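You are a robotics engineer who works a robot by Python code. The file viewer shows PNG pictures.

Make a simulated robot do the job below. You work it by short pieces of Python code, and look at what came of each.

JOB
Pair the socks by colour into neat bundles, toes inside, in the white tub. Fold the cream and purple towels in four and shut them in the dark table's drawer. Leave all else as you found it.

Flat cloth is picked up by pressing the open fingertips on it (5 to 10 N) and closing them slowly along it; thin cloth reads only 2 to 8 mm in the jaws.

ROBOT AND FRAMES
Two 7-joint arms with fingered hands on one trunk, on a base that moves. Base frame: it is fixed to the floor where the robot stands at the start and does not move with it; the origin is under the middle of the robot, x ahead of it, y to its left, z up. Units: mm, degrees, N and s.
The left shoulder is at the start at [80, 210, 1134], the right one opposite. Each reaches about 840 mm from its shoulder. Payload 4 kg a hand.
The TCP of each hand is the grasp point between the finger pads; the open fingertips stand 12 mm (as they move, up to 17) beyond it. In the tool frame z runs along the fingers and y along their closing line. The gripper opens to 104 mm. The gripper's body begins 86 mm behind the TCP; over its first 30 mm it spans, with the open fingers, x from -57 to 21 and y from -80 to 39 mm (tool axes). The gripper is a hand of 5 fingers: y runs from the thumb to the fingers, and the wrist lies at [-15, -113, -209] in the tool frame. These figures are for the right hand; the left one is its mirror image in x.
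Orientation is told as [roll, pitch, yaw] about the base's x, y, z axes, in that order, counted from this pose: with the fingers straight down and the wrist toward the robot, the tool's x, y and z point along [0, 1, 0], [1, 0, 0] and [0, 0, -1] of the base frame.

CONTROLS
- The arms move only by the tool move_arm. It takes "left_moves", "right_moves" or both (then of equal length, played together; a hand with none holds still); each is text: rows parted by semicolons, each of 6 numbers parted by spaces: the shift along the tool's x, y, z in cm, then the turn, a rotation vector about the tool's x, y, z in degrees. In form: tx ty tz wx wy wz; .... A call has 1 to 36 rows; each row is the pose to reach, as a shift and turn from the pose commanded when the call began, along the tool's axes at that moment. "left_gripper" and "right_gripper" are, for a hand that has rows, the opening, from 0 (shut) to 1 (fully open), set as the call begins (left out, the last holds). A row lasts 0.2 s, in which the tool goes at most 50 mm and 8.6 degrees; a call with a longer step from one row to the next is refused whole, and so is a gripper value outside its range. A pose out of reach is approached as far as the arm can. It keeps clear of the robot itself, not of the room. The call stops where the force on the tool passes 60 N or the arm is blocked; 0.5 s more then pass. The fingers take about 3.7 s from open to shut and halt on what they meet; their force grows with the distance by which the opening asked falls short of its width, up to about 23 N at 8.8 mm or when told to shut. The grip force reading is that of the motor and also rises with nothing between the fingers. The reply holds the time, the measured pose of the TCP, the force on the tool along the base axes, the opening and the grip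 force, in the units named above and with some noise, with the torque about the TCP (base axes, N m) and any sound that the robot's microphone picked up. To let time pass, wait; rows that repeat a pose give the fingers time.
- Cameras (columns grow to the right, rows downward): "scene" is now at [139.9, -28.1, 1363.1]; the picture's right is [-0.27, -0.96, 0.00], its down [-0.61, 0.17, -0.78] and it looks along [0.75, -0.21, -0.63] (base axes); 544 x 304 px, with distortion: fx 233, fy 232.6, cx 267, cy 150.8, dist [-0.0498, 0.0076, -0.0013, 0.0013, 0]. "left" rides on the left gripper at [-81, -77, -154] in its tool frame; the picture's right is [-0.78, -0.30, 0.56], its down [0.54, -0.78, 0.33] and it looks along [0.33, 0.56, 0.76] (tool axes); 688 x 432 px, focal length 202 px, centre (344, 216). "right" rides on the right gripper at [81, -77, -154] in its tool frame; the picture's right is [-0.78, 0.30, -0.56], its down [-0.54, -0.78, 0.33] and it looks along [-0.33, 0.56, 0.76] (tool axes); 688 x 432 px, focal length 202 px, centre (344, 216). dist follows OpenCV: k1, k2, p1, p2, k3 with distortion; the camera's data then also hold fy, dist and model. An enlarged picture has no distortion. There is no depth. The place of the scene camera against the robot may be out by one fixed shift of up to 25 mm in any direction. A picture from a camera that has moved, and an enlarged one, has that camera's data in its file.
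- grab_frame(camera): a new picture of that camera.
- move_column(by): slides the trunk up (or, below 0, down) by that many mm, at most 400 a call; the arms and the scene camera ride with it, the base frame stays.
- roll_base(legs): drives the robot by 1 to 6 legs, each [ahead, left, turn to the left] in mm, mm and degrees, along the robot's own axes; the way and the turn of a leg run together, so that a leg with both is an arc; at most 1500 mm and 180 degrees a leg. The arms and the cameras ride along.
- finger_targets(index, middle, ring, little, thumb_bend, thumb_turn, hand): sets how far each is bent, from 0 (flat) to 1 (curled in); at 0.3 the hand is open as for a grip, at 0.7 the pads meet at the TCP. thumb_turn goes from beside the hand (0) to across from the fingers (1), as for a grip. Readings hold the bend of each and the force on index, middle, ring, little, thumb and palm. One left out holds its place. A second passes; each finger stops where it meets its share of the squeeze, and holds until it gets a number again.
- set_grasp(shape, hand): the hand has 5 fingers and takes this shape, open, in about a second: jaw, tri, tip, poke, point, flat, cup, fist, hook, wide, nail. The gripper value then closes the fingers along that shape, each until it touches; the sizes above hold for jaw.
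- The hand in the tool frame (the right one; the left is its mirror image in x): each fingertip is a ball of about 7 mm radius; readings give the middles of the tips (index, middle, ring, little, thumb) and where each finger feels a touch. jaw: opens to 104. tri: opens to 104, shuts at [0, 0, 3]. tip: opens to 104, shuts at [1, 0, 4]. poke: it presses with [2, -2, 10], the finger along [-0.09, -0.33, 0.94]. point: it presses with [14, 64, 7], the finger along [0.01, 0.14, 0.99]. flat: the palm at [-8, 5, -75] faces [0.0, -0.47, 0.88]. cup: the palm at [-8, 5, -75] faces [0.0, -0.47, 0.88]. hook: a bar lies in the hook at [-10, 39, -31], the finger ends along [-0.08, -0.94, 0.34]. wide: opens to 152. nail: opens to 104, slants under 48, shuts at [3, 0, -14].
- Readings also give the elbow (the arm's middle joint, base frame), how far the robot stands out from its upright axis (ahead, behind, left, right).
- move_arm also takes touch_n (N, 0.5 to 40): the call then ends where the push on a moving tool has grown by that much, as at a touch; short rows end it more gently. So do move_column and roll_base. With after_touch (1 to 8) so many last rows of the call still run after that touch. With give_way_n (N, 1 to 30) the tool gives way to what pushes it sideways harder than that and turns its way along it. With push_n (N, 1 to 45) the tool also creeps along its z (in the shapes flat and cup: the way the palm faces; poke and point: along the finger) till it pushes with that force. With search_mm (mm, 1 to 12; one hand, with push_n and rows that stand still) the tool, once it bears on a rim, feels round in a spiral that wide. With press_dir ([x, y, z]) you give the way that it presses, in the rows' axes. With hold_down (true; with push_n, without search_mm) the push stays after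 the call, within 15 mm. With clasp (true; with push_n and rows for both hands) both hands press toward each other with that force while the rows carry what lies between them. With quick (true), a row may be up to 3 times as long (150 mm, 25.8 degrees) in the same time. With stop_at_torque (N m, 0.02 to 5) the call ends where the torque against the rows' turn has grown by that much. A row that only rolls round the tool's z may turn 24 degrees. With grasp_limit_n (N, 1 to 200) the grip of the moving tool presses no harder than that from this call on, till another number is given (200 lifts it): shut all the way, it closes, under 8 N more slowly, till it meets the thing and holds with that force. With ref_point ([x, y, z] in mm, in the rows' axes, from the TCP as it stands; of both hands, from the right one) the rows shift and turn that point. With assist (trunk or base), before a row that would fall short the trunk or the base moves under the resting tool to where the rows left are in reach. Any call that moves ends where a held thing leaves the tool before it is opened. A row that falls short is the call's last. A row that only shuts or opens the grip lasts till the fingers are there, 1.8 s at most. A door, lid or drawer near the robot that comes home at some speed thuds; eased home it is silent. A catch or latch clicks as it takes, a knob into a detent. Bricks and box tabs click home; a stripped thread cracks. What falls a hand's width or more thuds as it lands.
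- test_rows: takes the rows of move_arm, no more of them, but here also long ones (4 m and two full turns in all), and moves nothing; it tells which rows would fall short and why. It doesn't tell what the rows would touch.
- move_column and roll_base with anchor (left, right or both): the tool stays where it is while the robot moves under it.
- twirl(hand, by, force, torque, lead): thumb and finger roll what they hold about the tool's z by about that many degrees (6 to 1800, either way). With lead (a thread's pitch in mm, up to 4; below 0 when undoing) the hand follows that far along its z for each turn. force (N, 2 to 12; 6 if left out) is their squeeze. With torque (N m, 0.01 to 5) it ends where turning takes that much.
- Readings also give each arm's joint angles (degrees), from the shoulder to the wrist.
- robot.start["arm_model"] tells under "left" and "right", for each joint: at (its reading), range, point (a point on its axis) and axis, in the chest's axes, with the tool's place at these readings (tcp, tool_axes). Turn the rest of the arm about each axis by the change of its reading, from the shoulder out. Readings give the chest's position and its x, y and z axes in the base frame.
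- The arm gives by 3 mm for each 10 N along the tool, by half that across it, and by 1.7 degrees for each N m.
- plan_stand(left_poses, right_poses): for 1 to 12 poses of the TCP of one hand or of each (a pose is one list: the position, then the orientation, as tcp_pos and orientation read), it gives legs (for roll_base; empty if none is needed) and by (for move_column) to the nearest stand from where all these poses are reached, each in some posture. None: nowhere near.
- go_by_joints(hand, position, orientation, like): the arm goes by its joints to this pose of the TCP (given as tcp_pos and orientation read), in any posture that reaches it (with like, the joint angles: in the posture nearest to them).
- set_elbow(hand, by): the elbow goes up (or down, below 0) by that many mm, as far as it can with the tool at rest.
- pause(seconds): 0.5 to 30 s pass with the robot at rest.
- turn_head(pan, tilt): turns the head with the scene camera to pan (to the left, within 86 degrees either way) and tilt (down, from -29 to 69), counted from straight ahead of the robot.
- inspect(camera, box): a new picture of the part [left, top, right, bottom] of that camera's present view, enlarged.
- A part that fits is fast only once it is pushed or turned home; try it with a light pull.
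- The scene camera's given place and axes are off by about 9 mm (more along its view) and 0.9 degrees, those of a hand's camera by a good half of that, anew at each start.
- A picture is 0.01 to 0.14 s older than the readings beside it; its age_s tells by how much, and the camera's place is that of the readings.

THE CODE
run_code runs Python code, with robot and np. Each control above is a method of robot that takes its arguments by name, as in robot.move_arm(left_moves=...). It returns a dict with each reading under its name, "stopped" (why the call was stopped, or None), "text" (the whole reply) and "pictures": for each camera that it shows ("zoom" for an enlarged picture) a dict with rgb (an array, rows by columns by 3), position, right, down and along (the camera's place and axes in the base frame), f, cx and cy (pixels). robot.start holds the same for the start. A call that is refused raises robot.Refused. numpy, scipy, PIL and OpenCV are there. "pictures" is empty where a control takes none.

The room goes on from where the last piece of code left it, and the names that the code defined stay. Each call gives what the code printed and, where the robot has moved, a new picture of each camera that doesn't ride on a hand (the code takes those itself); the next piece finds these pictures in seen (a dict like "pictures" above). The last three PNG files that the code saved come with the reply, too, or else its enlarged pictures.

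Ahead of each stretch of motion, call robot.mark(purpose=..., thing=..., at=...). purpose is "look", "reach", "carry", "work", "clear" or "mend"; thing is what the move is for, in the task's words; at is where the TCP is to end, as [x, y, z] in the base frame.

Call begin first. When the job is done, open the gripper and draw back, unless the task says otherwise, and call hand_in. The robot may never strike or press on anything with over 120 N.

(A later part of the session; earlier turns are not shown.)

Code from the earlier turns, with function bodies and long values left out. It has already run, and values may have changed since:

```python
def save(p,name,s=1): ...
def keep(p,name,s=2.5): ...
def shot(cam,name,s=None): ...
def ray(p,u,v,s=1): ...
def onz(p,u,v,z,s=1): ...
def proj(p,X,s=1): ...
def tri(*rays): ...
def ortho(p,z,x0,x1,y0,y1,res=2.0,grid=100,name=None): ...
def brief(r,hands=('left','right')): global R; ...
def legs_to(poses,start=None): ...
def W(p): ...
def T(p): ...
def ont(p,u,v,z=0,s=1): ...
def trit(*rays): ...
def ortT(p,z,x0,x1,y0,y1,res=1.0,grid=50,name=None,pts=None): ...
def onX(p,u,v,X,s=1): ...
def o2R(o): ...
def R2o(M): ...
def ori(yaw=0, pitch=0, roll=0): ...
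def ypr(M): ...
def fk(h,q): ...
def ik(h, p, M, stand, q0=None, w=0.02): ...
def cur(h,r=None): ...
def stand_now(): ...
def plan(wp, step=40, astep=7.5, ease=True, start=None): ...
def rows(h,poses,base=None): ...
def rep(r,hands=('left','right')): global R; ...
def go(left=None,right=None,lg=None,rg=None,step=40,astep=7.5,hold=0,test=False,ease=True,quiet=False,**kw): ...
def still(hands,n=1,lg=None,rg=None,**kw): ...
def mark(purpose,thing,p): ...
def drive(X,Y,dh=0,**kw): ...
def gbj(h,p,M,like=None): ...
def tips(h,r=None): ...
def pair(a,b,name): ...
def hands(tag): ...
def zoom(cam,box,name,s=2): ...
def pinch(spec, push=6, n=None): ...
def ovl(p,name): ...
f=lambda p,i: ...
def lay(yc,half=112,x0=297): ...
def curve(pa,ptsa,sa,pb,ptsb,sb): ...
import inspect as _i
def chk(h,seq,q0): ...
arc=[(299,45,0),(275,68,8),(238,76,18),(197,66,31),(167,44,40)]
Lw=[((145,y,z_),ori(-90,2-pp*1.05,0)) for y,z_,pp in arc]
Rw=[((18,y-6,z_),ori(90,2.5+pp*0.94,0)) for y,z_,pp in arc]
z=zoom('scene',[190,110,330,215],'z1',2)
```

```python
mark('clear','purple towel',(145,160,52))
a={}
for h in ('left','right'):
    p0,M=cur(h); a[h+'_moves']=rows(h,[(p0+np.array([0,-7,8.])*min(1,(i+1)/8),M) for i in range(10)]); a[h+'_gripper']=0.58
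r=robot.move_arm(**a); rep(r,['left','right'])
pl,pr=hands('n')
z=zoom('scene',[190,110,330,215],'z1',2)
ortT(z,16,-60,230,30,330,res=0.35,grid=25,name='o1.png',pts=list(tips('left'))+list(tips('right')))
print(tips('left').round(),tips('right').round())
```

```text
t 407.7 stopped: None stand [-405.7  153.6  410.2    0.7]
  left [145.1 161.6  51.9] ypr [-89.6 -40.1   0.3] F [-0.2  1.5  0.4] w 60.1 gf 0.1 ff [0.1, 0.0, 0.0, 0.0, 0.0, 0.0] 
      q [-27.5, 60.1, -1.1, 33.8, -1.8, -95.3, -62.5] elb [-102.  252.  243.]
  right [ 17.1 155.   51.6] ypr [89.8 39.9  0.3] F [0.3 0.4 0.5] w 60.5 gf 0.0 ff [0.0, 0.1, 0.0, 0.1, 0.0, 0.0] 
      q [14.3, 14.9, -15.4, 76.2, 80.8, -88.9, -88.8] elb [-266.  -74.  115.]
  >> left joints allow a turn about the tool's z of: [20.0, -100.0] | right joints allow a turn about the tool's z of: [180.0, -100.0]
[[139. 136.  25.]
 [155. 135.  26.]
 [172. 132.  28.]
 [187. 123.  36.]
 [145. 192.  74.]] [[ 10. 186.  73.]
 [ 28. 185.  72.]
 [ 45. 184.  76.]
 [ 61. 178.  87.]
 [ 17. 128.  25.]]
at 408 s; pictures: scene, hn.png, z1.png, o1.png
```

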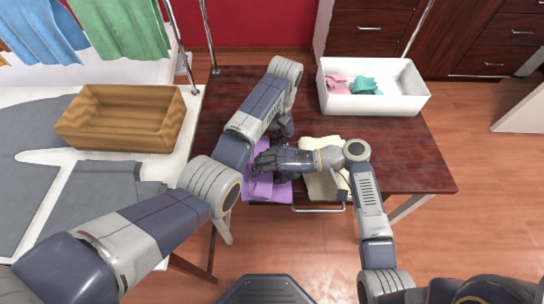

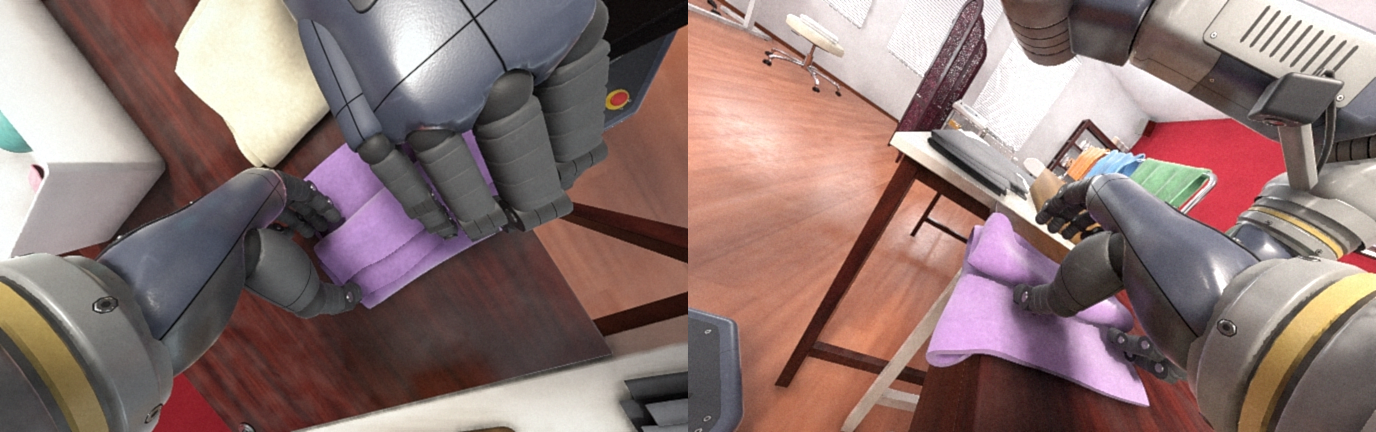

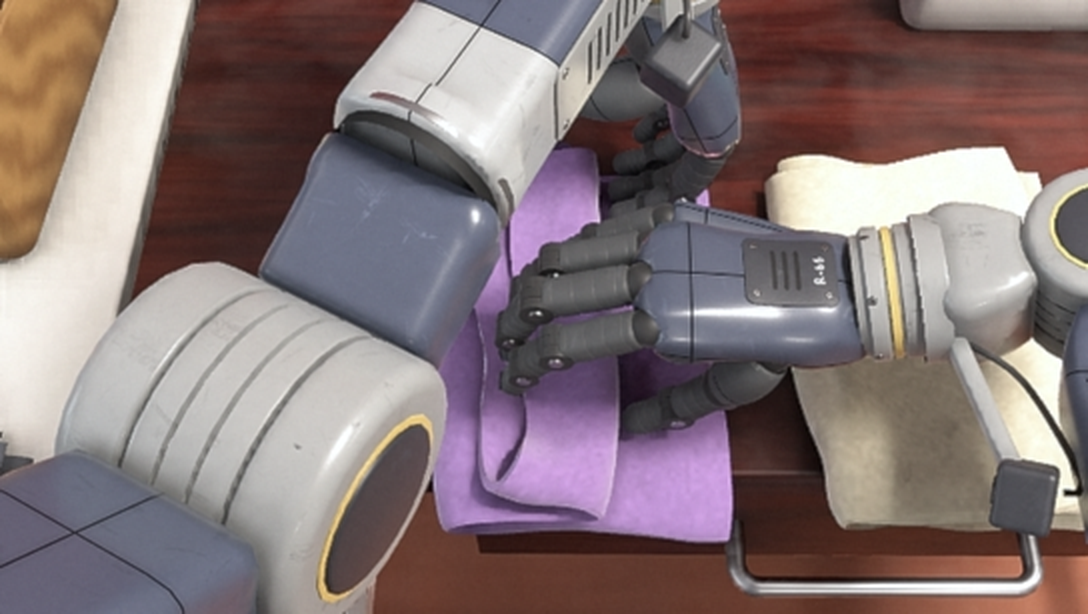

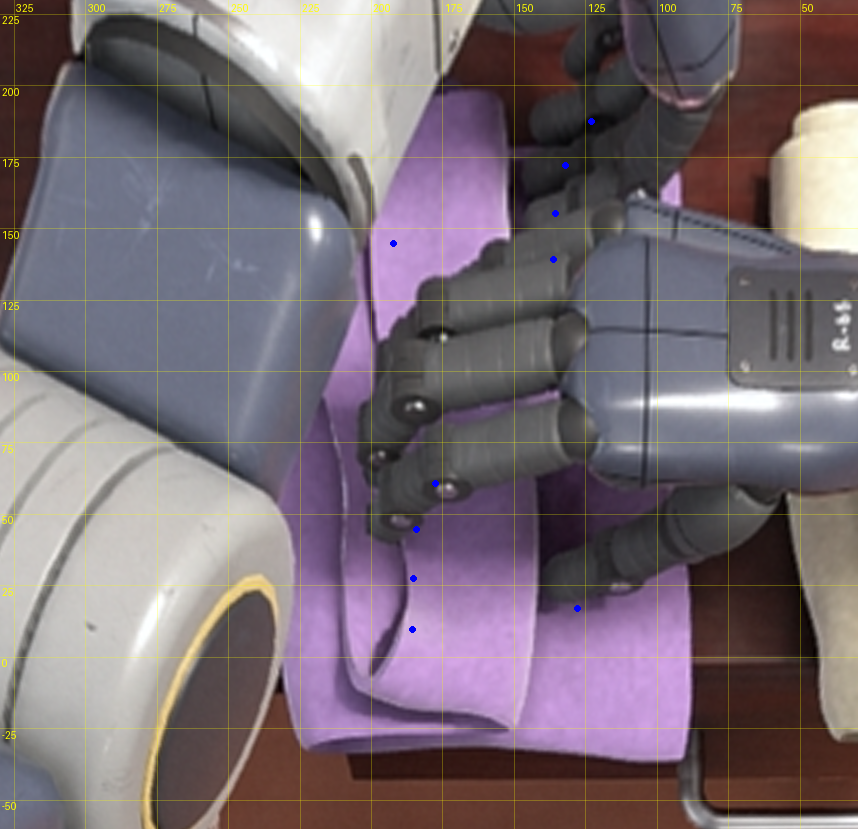

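```python
zr=zoom('right',[225,190,465,420],'z3',2)
zl=zoom('left',[270,130,520,320],'z2',2)
zs=z
```

```text
at 408 s; pictures: z3.png, z2.png
```

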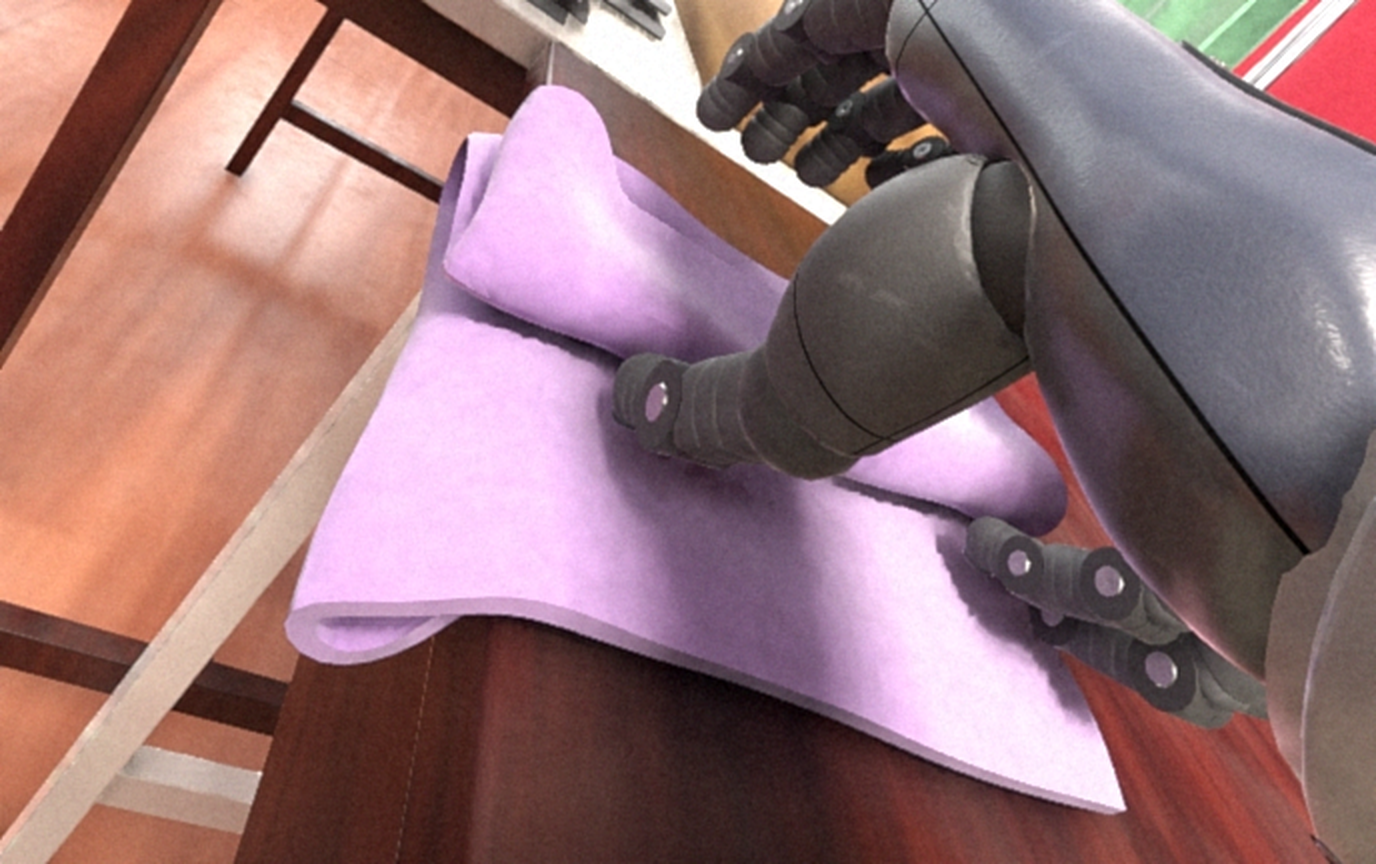

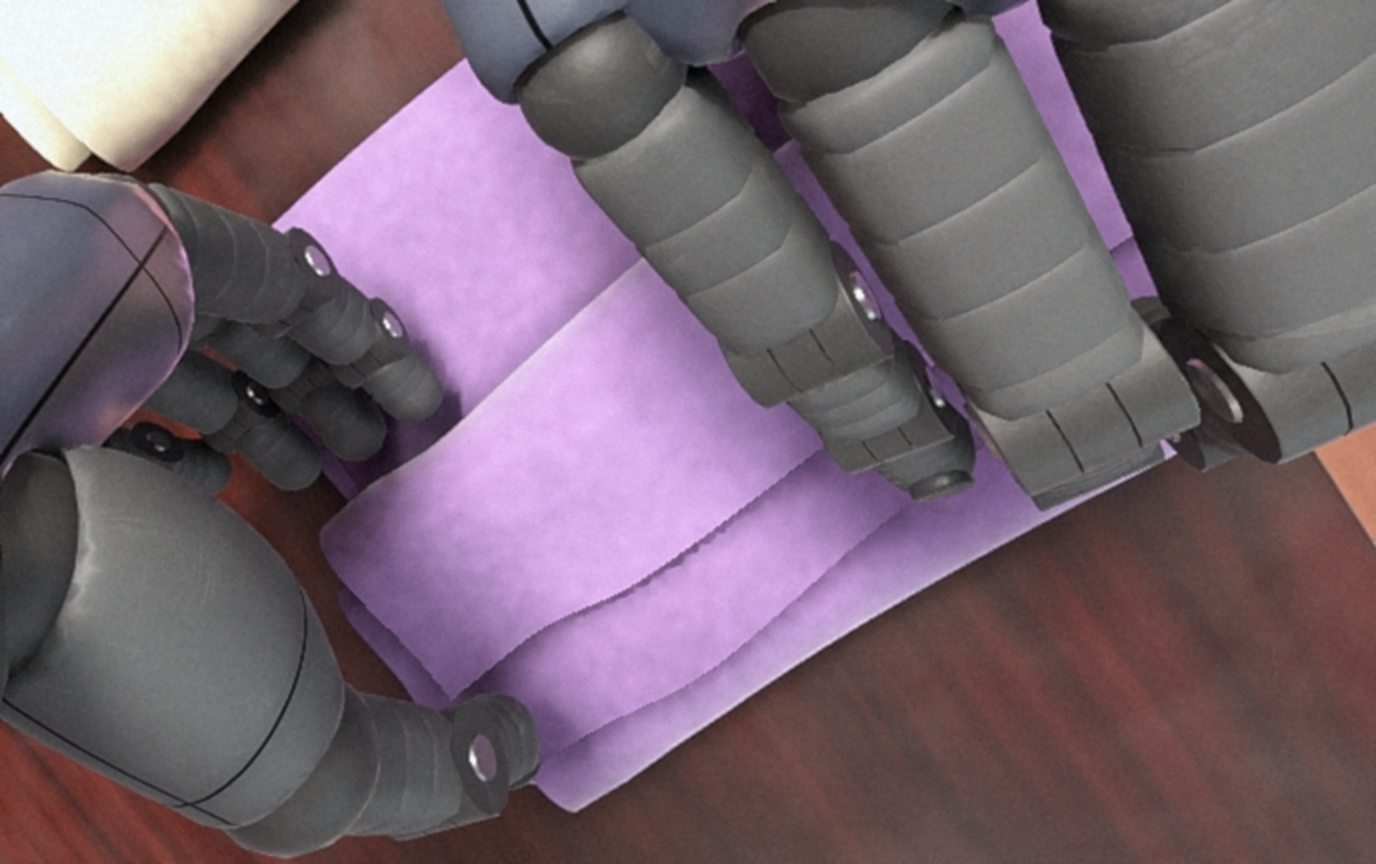

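```python
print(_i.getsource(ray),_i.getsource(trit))
print('corner',trit(ray(zr,555,90,2),ray(zs,497,493,2)))
print('apex near',trit(ray(zr,445,268,2),ray(zs,603,517,2)))
print('fold near',trit(ray(zr,470,135,2),ray(zs,448,532,2)))
print('right near',trit(ray(zr,288,625,2),ray(zs,729,538,2)))
for zz in (20,26,32,38,44):
    print(zz,'L low',[np.round(ont(zl,u,v,zz,2)[:2]).tolist() for u,v in ((900,512),(760,630),(570,750))],'L up',[np.round(ont(zl,u,v,zz,2)[:2]).tolist() for u,v in ((820,450),(650,575),(452,698))],'fold',[np.round(ont(zl,u,v,zz,2)[:2]).tolist() for u,v in ((1100,490),(850,635),(575,810))])
    print('   S low',[np.round(ont(zs,u,v,zz,2)[:2]).tolist() for u,v in ((481,440),(482,390),(478,330))],'S up',[np.round(ont(zs,u,v,zz,2)[:2]).tolist() for u,v in ((526,425),(511,270),(509,230))])
```

```text
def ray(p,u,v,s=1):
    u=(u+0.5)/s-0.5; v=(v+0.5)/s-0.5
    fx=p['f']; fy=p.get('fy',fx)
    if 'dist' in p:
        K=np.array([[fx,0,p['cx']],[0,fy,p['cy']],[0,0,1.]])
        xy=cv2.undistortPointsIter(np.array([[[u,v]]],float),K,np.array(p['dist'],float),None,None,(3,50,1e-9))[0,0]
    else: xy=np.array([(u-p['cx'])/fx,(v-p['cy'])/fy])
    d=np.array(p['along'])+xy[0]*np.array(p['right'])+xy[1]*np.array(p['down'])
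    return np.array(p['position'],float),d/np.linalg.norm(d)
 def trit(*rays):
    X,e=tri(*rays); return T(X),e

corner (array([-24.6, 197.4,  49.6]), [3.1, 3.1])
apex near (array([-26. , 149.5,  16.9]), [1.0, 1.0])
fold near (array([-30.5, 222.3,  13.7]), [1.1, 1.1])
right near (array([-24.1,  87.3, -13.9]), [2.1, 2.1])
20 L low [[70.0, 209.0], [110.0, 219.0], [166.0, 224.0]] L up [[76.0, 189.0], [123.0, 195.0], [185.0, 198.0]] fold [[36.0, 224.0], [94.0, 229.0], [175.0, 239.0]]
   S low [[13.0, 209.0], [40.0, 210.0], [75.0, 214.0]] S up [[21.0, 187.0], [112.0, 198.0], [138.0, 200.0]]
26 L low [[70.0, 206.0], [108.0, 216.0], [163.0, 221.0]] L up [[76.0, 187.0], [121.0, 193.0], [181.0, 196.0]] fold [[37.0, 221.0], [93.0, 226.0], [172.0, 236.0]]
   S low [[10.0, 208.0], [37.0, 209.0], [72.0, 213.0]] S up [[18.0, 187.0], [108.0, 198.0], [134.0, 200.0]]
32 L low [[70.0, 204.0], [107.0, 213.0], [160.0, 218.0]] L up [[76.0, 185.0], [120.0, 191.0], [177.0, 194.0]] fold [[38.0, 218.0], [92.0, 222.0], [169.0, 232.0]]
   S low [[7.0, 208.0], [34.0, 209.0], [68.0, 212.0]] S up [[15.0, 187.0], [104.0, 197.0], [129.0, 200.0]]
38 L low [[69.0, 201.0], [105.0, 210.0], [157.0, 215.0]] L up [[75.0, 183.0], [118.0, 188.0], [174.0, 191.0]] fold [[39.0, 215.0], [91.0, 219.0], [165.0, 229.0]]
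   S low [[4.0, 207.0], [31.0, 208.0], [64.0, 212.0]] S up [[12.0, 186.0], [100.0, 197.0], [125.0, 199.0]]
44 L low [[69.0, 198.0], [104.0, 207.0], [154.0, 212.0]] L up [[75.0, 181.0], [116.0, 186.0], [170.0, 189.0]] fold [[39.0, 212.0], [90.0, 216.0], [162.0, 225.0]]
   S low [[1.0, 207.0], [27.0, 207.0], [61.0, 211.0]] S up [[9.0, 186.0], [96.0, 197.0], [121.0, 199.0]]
at 408 s; pictures: none, as the robot has not moved
```

```python
mark('work','purple towel',(-8,184,44))
Lw=[((147,163,85),ori(-90,-28,0)),((150,215,135),ori(-85,-10,0)),((150,270,150),ori(-75,0,0))]
Rw=[((8,162,68),ori(90,20,0)),((-8,184,62),ori(90,-5,0)),((-8,184,44),ori(90,-15,0))]
pl_=go(Lw,Rw,test=True,step=25)
go(Lw,Rw,rg=0.7,step=25)
pl,pr=hands('o')
z=zoom('scene',[190,110,330,215],'z1',2)
print(tips('right').round())
```

```text
11 rows: every row is in reach
left fingertips at the last pose, as now bent (base frame): [[954.0, -288.0, 945.0], [938.0, -293.0, 945.0], [922.0, -297.0, 949.0], [908.0, -300.0, 961.0], [973.0, -360.0, 946.0]]
right fingertips at the last pose, as now bent (base frame): [[1121.0, -261.0, 829.0], [1104.0, -262.0, 829.0], [1087.0, -265.0, 833.0], [1072.0, -272.0, 844.0], [1109.0, -189.0, 850.0]]
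t 410.3 stopped: None stand [-405.8  154.3  409.6    0.7]
  left [150.9 270.7 149.5] ypr [-75.1  -0.   -0.1] F [-0.7 -0.9 -1.2] w 60.1 gf 0.1 ff [0.0, 0.1, 0.0, 0.1, 0.0, 0.1] 
      q [-11.5, 50.6, 23.3, 70.2, 20.0, -110.8, -72.1] elb [-111.  315.  204.]
  right [ -8.4 184.   43.5] ypr [ 89.7 -15.   -0. ] F [ 0.5 -1.3 -0.3] w 72.9 gf 0.1 ff [0.0, 0.1, 0.0, 0.0, 0.0, 0.0] 
      q [-3.5, 29.5, -34.6, 88.8, 33.9, -97.3, -43.3] elb [-187.  -57.  140.]
  >> left joints allow a turn about the tool's z of: [70.0, -140.0] | right joints allow a turn about the tool's z of: [90.0, -70.0]
[[-15. 225.  29.]
 [  2. 225.  28.]
 [ 19. 227.  32.]
 [ 35. 232.  44.]
 [ -9. 141.  52.]]
at 410 s; pictures: scene, ho.png, z1.png
```

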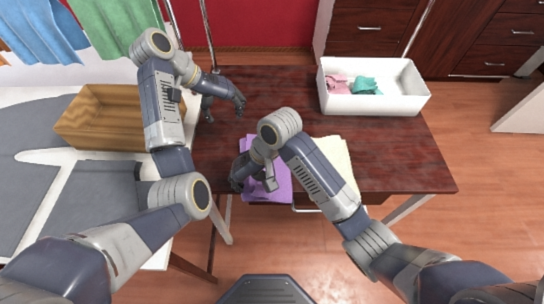

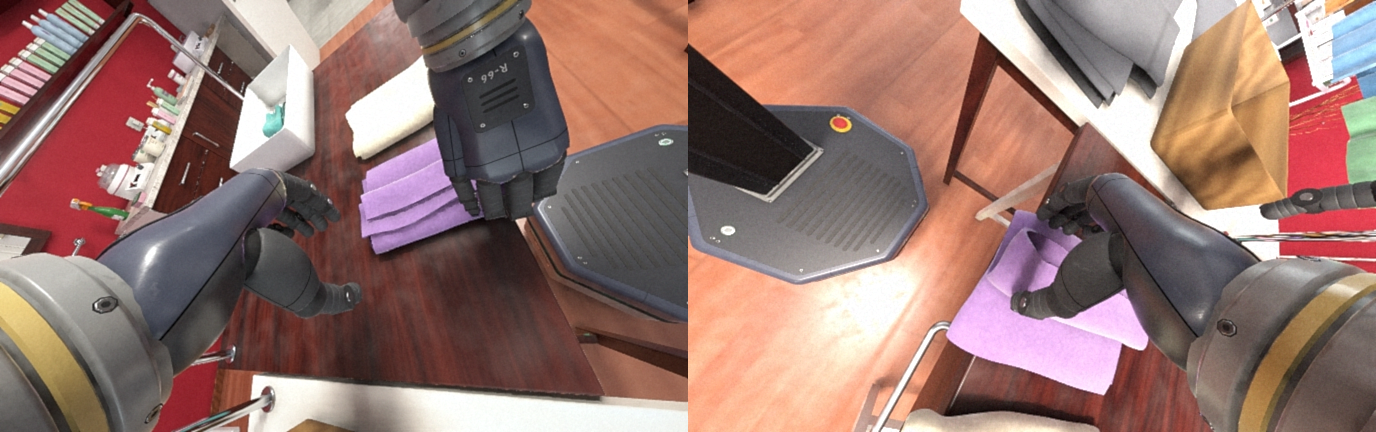

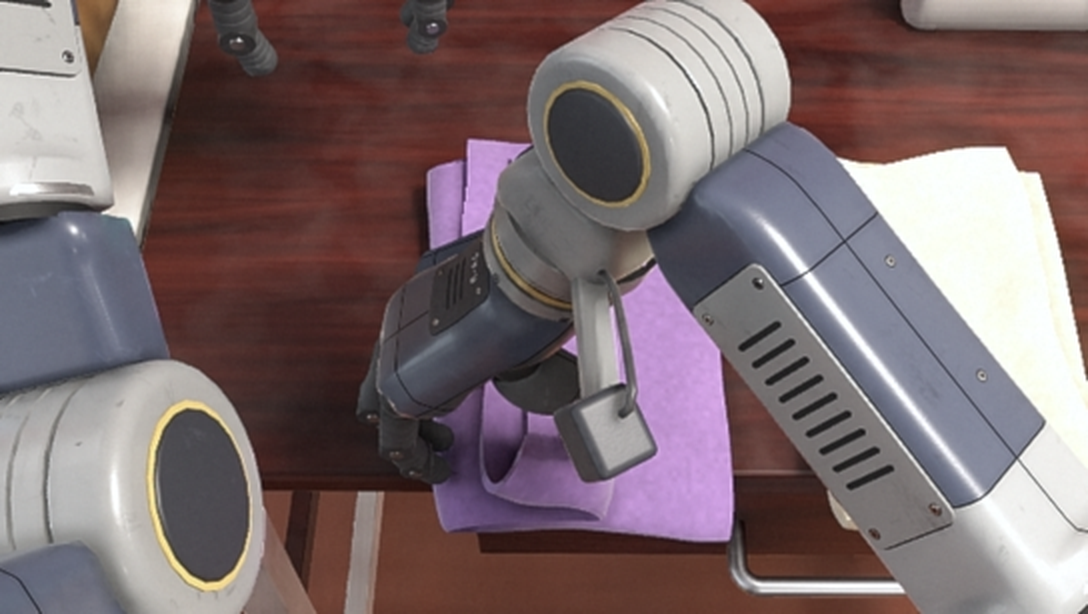

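```python
mark('work','purple towel',(-10,88,45))
go(right=[((-9,125,43.5),None),((-10,88,45),None)],step=8)
pl,pr=hands('p')
z=zoom('scene',[190,110,330,215],'z1',2)
ortT(z,16,-60,230,30,330,res=0.35,grid=25,name='o1.png',pts=list(tips('right')))
```

```text
t 413.5 stopped: None stand [-405.7  154.1  409.6    0.7]
  right [-8.8 88.4 44.7] ypr [ 89.7 -14.8  -0.1] F [ 0.7  0.  -0.4] w 72.9 gf 0.0 ff [0.0, 0.0, 0.0, 0.0, 0.0, 0.1] 
      q [10.8, 22.3, -31.5, 97.4, 33.5, -105.3, -57.2] elb [-226.  -82.  125.]
  >> right joints allow a turn about the tool's z of: [130.0, -160.0]
at 414 s; pictures: scene, hp.png, z1.png, o1.png
```

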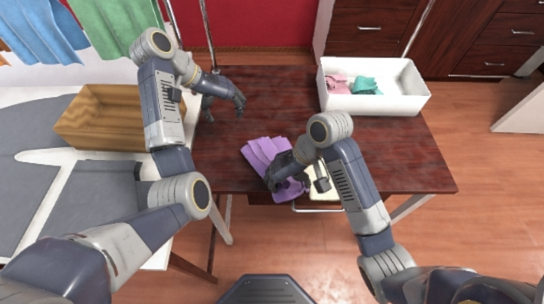

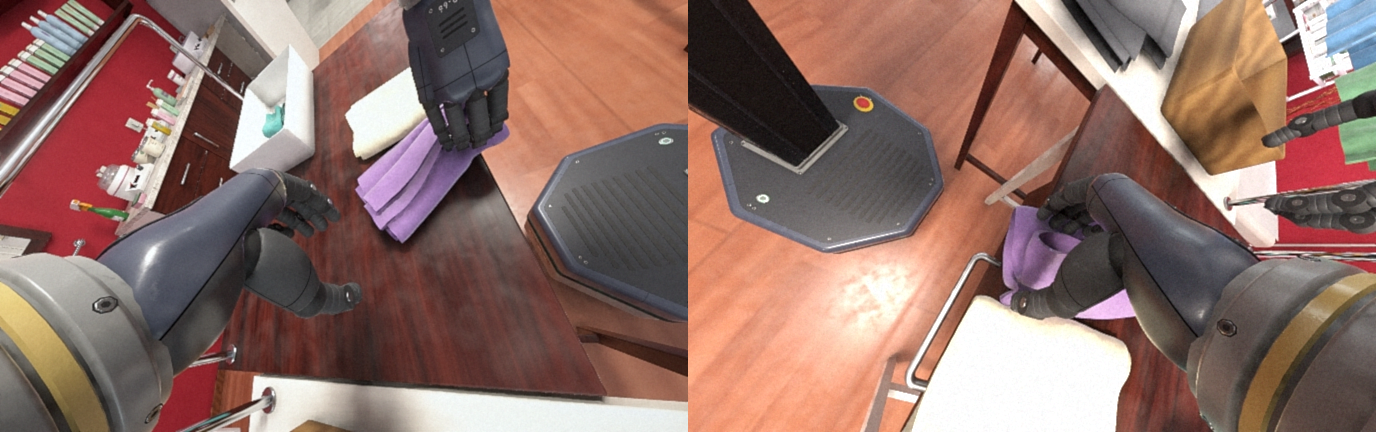

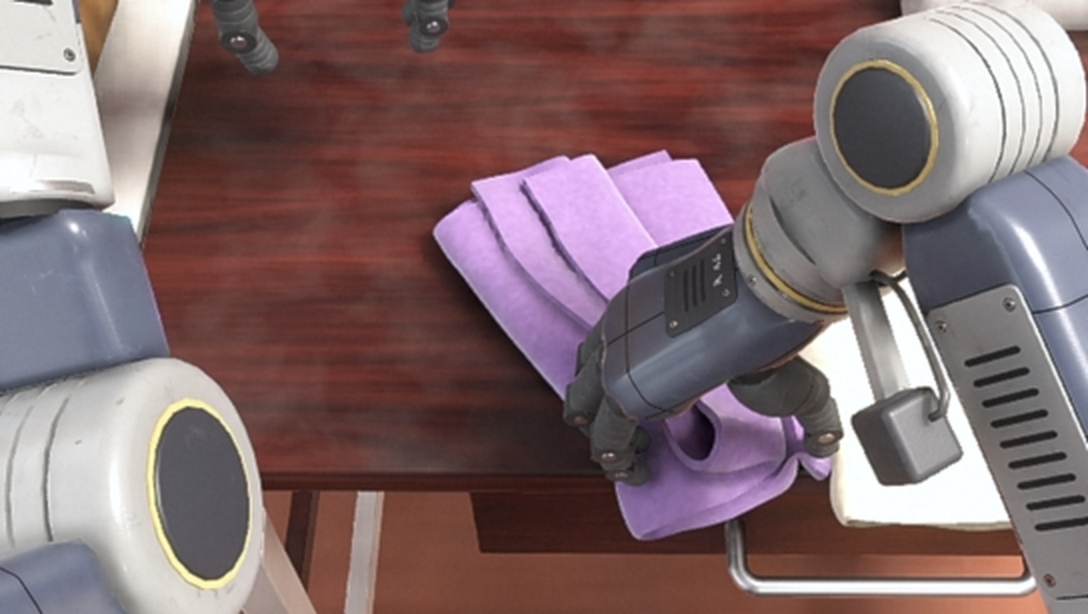

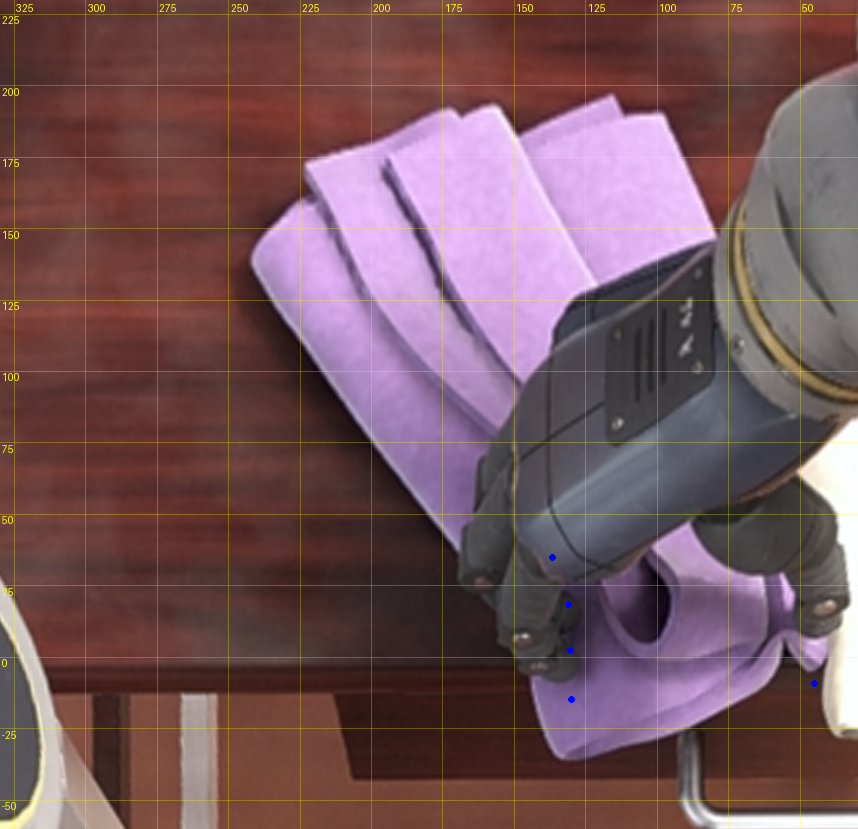

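```python
mark('mend','purple towel',(-6,180,43))
go(left=[((148,262,120),ori(-82,0,0)),((140,245,80),ori(-90,0,0))],right=[((-8,125,43),None),((-6,180,43),None)],lg=0,step=8)
pl,pr=hands('q')
z=zoom('scene',[190,110,330,215],'z1',2)
ortT(z,18,-60,230,30,330,res=0.35,grid=25,name='o1.png',pts=list(tips('right')))
```

```text
t 417.0 stopped: None stand [-405.7  154.2  409.5    0.7]
  left [140.2 245.2  80.6] ypr [-89.8  -0.1   0. ] F [-1.7 -0.5  0.2] w 0.0 gf 2.4 ff [0.0, 0.0, 0.0, 0.0, 0.1, 0.1] 
      q [-11.7, 46.9, 20.1, 60.7, 23.3, -106.4, -85.9] elb [-124.  318.  190.]
  right [ -6.9 180.   43.1] ypr [ 89.8 -14.9   0. ] F [-0.4 -1.2 -0.1] w 72.9 gf 0.0 ff [0.0, 0.1, 0.1, 0.1, 0.1, 0.0] 
      q [-2.1, 29.5, -35.6, 89.0, 34.5, -97.2, -43.7] elb [-187.  -60.  140.]
  >> left joints allow a turn about the tool's z of: [70.0, -120.0] | right joints allow a turn about the tool's z of: [100.0, -90.0]
at 417 s; pictures: scene, hq.png, z1.png, o1.png
```

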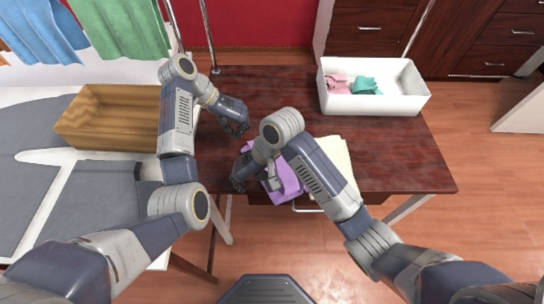

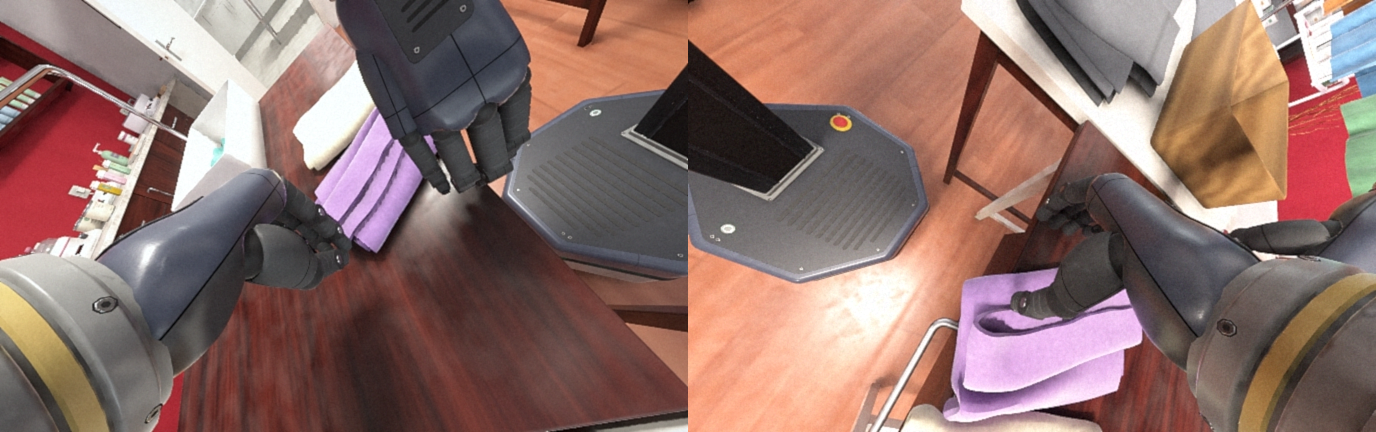

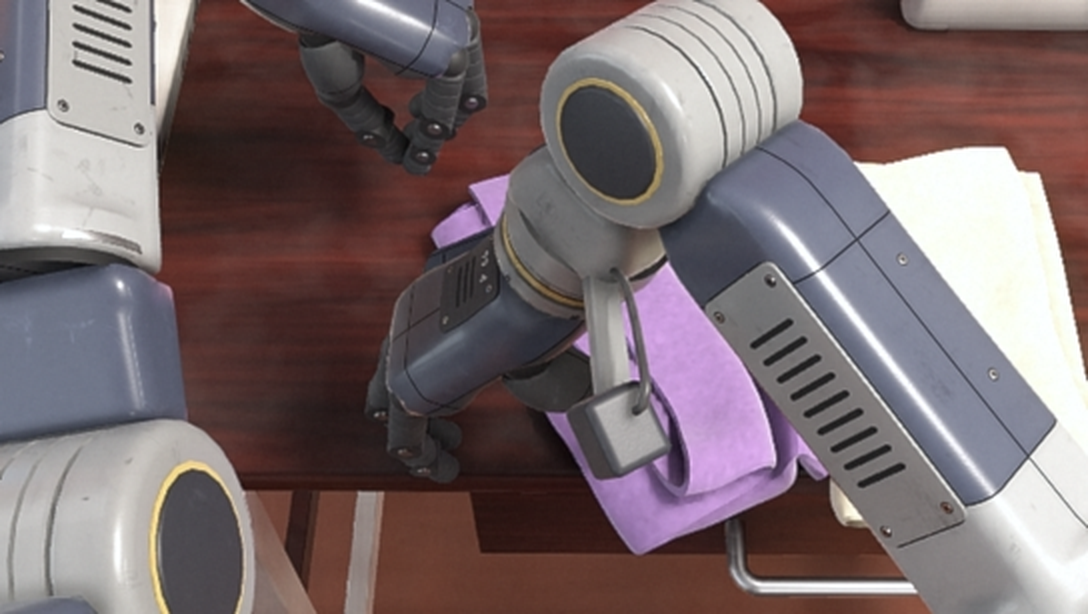

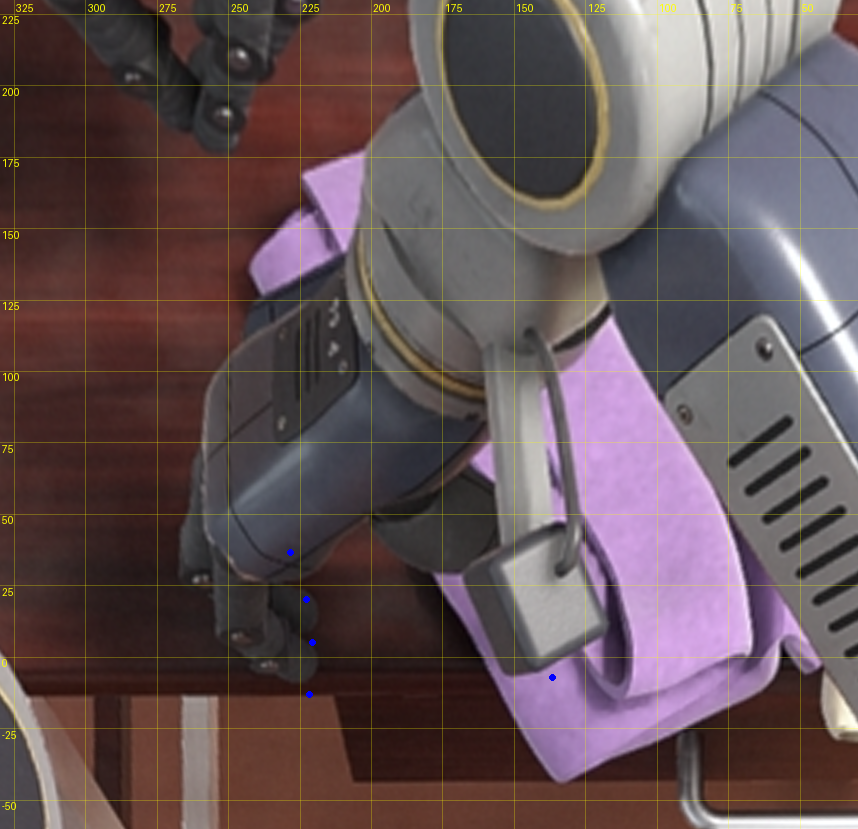

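```python
A=np.array([-40,134.]); ang=31.4
def PK(u,v,A=A,ang=ang):
    c_,s_=np.cos(np.radians(ang)),np.sin(np.radians(ang)); return A+u*np.array([c_,s_])+v*np.array([s_,-c_])
ft=np.array(R['right_fingertips'])
def tcp_for_index(xy,zc,M): return np.r_[xy,zc]-M@ft[0]
M1=ori(90+ang,-20,0); P1=tcp_for_index(PK(43,17),24.5,M1); print(P1, (P1+ft@M1.T).round())
mark('mend','purple towel',P1)
Rw=[((2,165,68),ori(100,-17,0)),(P1+[-2,4,26],M1),(P1,M1)]
pl_=go(right=Rw,test=True,step=20)
go(right=Rw,step=20)
pl,pr=hands('r')
z=zoom('scene',[190,110,330,215],'z1',2)
ortT(z,20,-60,230,30,330,res=0.35,grid=25,name='o1.png',pts=list(tips('right')))
```

```text
[ 31.7 110.9  43.6] [[  6. 142.  25.]
 [ 21. 151.  25.]
 [ 33. 160.  29.]
 [ 44. 175.  42.]
 [ 54.  75.  56.]]
9 rows: every row is in reach
right fingertips at the last pose, as now bent (base frame): [[1095.0, -185.0, 824.0], [1081.0, -195.0, 824.0], [1068.0, -206.0, 828.0], [1060.0, -221.0, 840.0], [1042.0, -122.0, 855.0]]
t 419.3 stopped: None stand [-405.5  154.1  409.5    0.7]
  right [ 31.8 110.9  43.5] ypr [121.7 -19.9  -0.1] F [ 0.  -1.3  0.7] w 72.9 gf 0.1 ff [0.0, 0.0, 0.0, 0.1, 0.0, 0.1] 
      q [5.8, 37.4, -39.6, 80.4, 42.1, -107.0, -79.6] elb [-153.  -83.  161.]
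  >> right joints allow a turn about the tool's z of: [160.0, -120.0]
at 419 s; pictures: scene, hr.png, z1.png, o1.png
```

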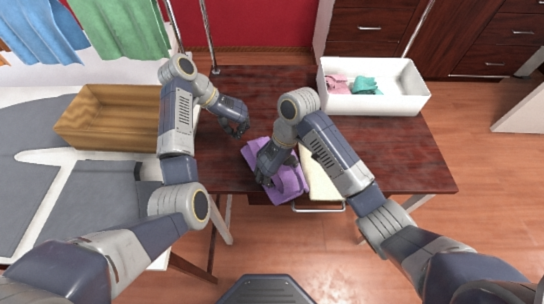

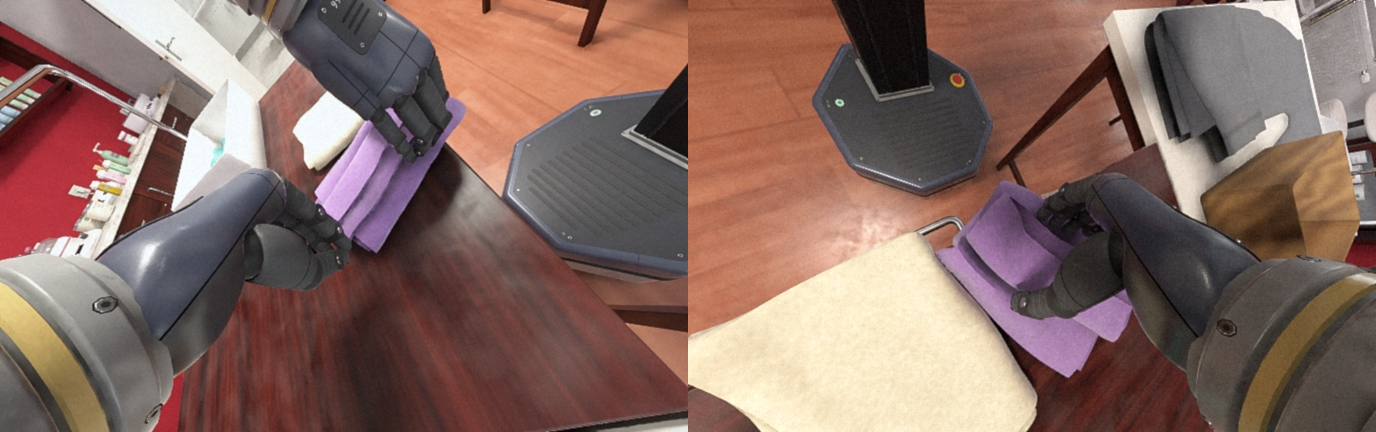

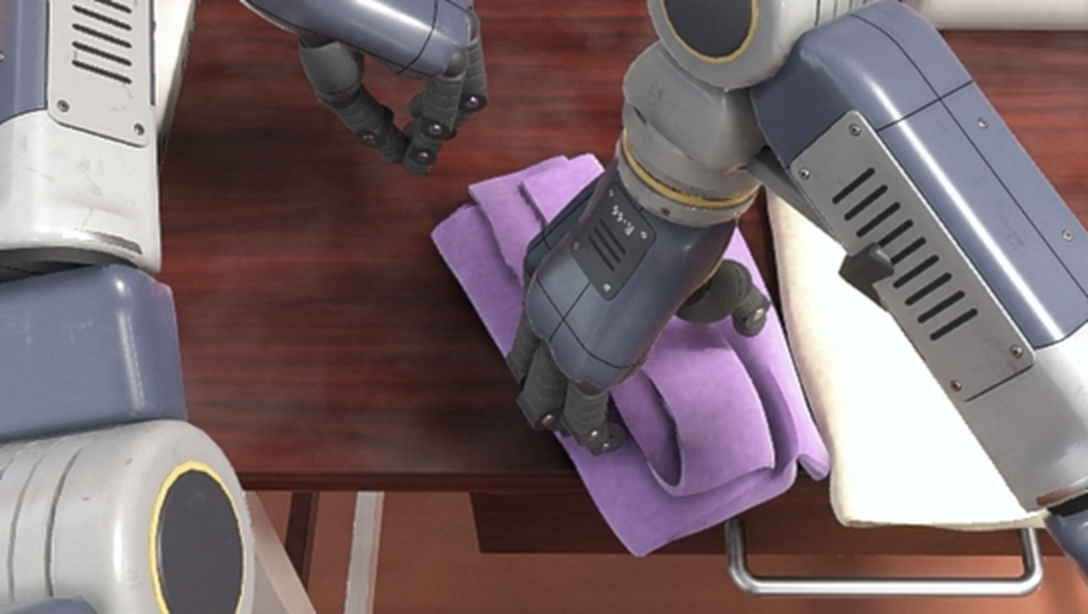

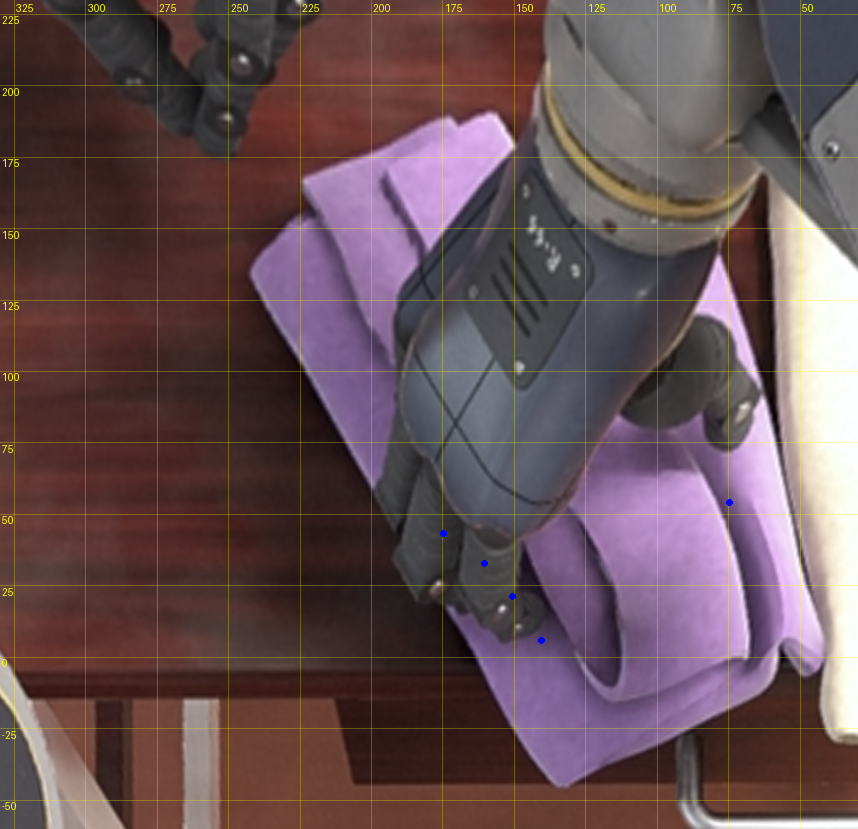

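```python
p0,M=cur('right')
r=robot.move_arm(right_moves=rows('right',[(p0,M)]*4),push_n=5,press_dir=[float(x) for x in M.T@np.array([0,0,-1.])]); rep(r,['right'])
ti=tips('right'); print(ti.round(1))
M2=ori(90,-20,0); zc=ti[0][2]-0.8
Rw=[]
for f_ in (0.33,0.66,1.0):
    Mi=ori(121.4-31.4*f_,-20,0); xy=ti[0][:2]+(np.array([16,222])-ti[0][:2])*f_+np.array([-3,0])*np.sin(np.pi*f_)
    Rw.append((tcp_for_index(xy,zc,Mi),Mi))
mark('mend','purple towel',Rw[-1][0])
go(right=Rw,step=9,astep=3.5)
pl,pr=hands('s')
z=zoom('scene',[190,110,330,215],'z1',2)
ortT(z,20,-60,230,30,330,res=0.35,grid=25,name='o1.png',pts=list(tips('right')))
```

```text
t 420.6 stopped: None stand [-405.7  154.1  409.5    0.7]
  right [ 31.9 111.2  39.9] ypr [121.7 -19.8  -0.1] F [ 0.3 -1.2  2.1] w 72.5 gf 0.1 ff [0.0, 0.1, 0.0, 0.1, 0.0, 0.0] 
      q [5.8, 37.2, -39.7, 80.0, 42.0, -106.4, -79.9] elb [-154.  -84.  161.]
  >> right joints allow a turn about the tool's z of: [160.0, -130.0]
[[  6.1 140.7  22.2]
 [ 21.3 150.9  21.3]
 [ 32.9 160.9  25. ]
 [ 43.4 175.1  38.1]
 [ 54.1  75.   51.8]]
t 423.5 stopped: None stand [-405.8  154.1  409.5    0.7]
  right [ 22.3 181.3  39.8] ypr [ 89.7 -20.1   0.1] F [ 0.5 -2.6  2.3] w 73.3 gf 0.0 ff [0.0, 0.1, 0.0, 0.0, 0.0, 0.1] 
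      q [-5.5, 36.2, -35.6, 79.8, 33.7, -97.4, -43.4] elb [-157.  -49.  157.]
  >> right joints allow a turn about the tool's z of: [90.0, -60.0]
at 424 s; pictures: scene, hs.png, z1.png, o1.png
```

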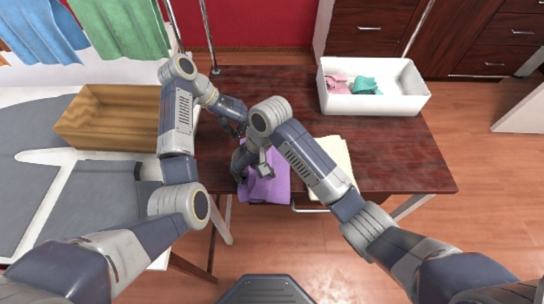

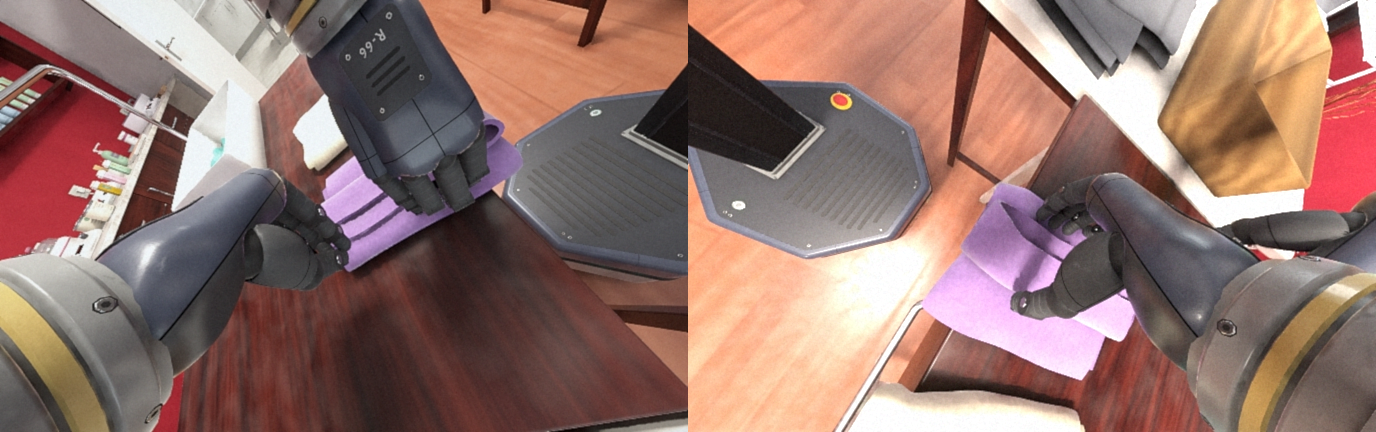

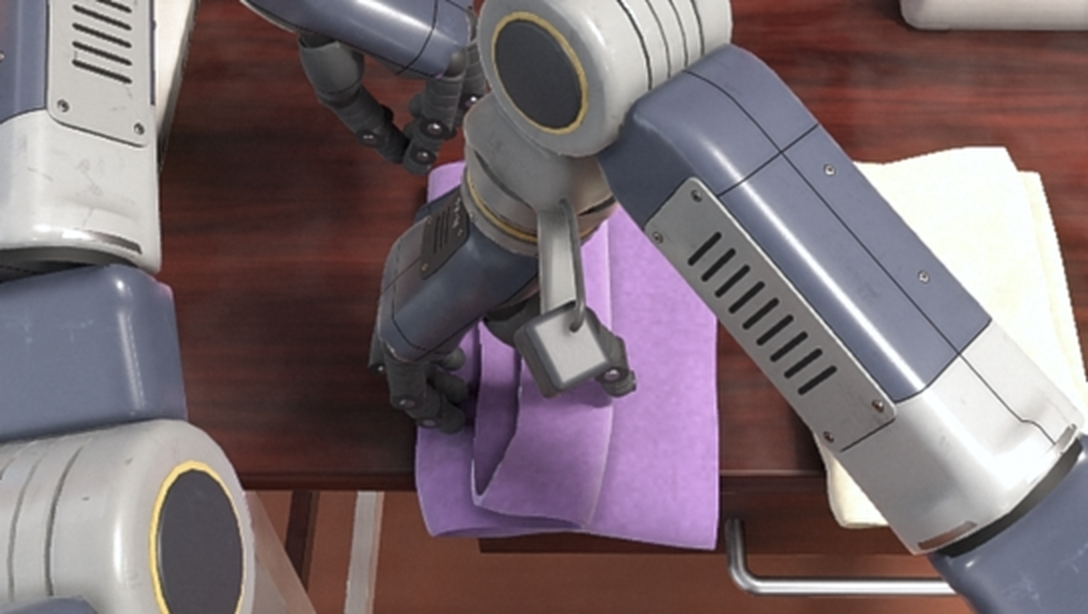

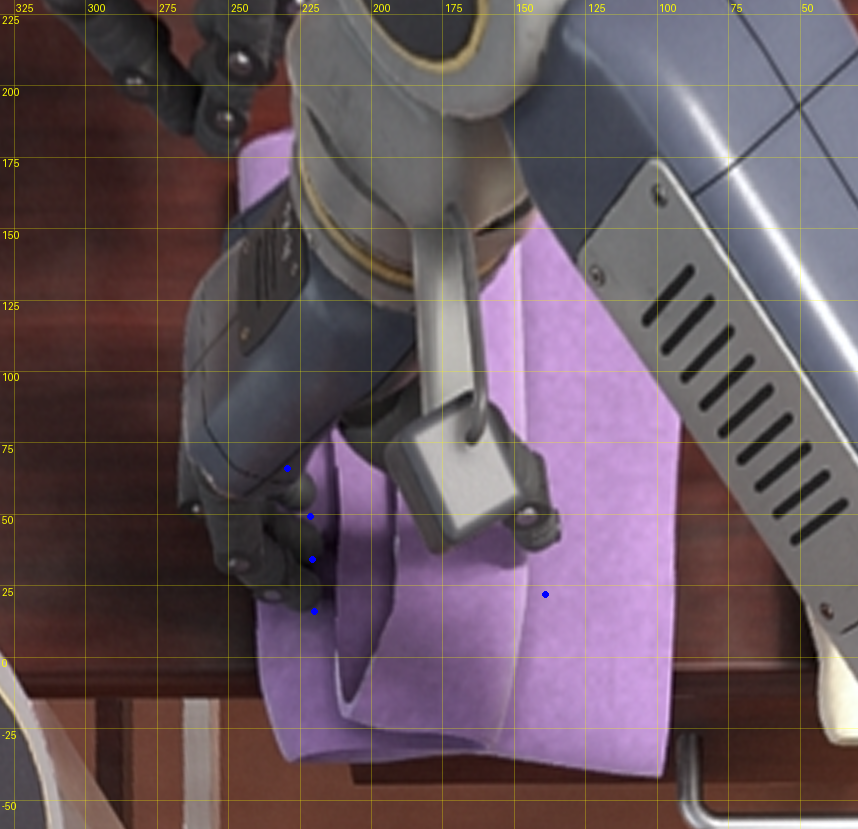

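```python
zl=zoom('left',[300,100,540,290],'z2',2)
ortT(zl,22,-50,210,80,280,res=0.3,grid=25,name='o1.png',pts=list(tips('left'))+list(tips('right')))
zr=zoom('right',[225,170,465,390],'z3',2)
print(tips('left').round(),tips('right').round())
```

```text
[[134. 241.  77.]
 [150. 243.  78.]
 [167. 240.  80.]
 [182. 239.  93.]
 [141. 251.  79.]] [[ 16. 220.  22.]
 [ 34. 220.  21.]
 [ 49. 221.  24.]
 [ 66. 229.  38.]
 [ 22. 139.  52.]]
at 424 s; pictures: z2.png, o1.png, z3.png
```

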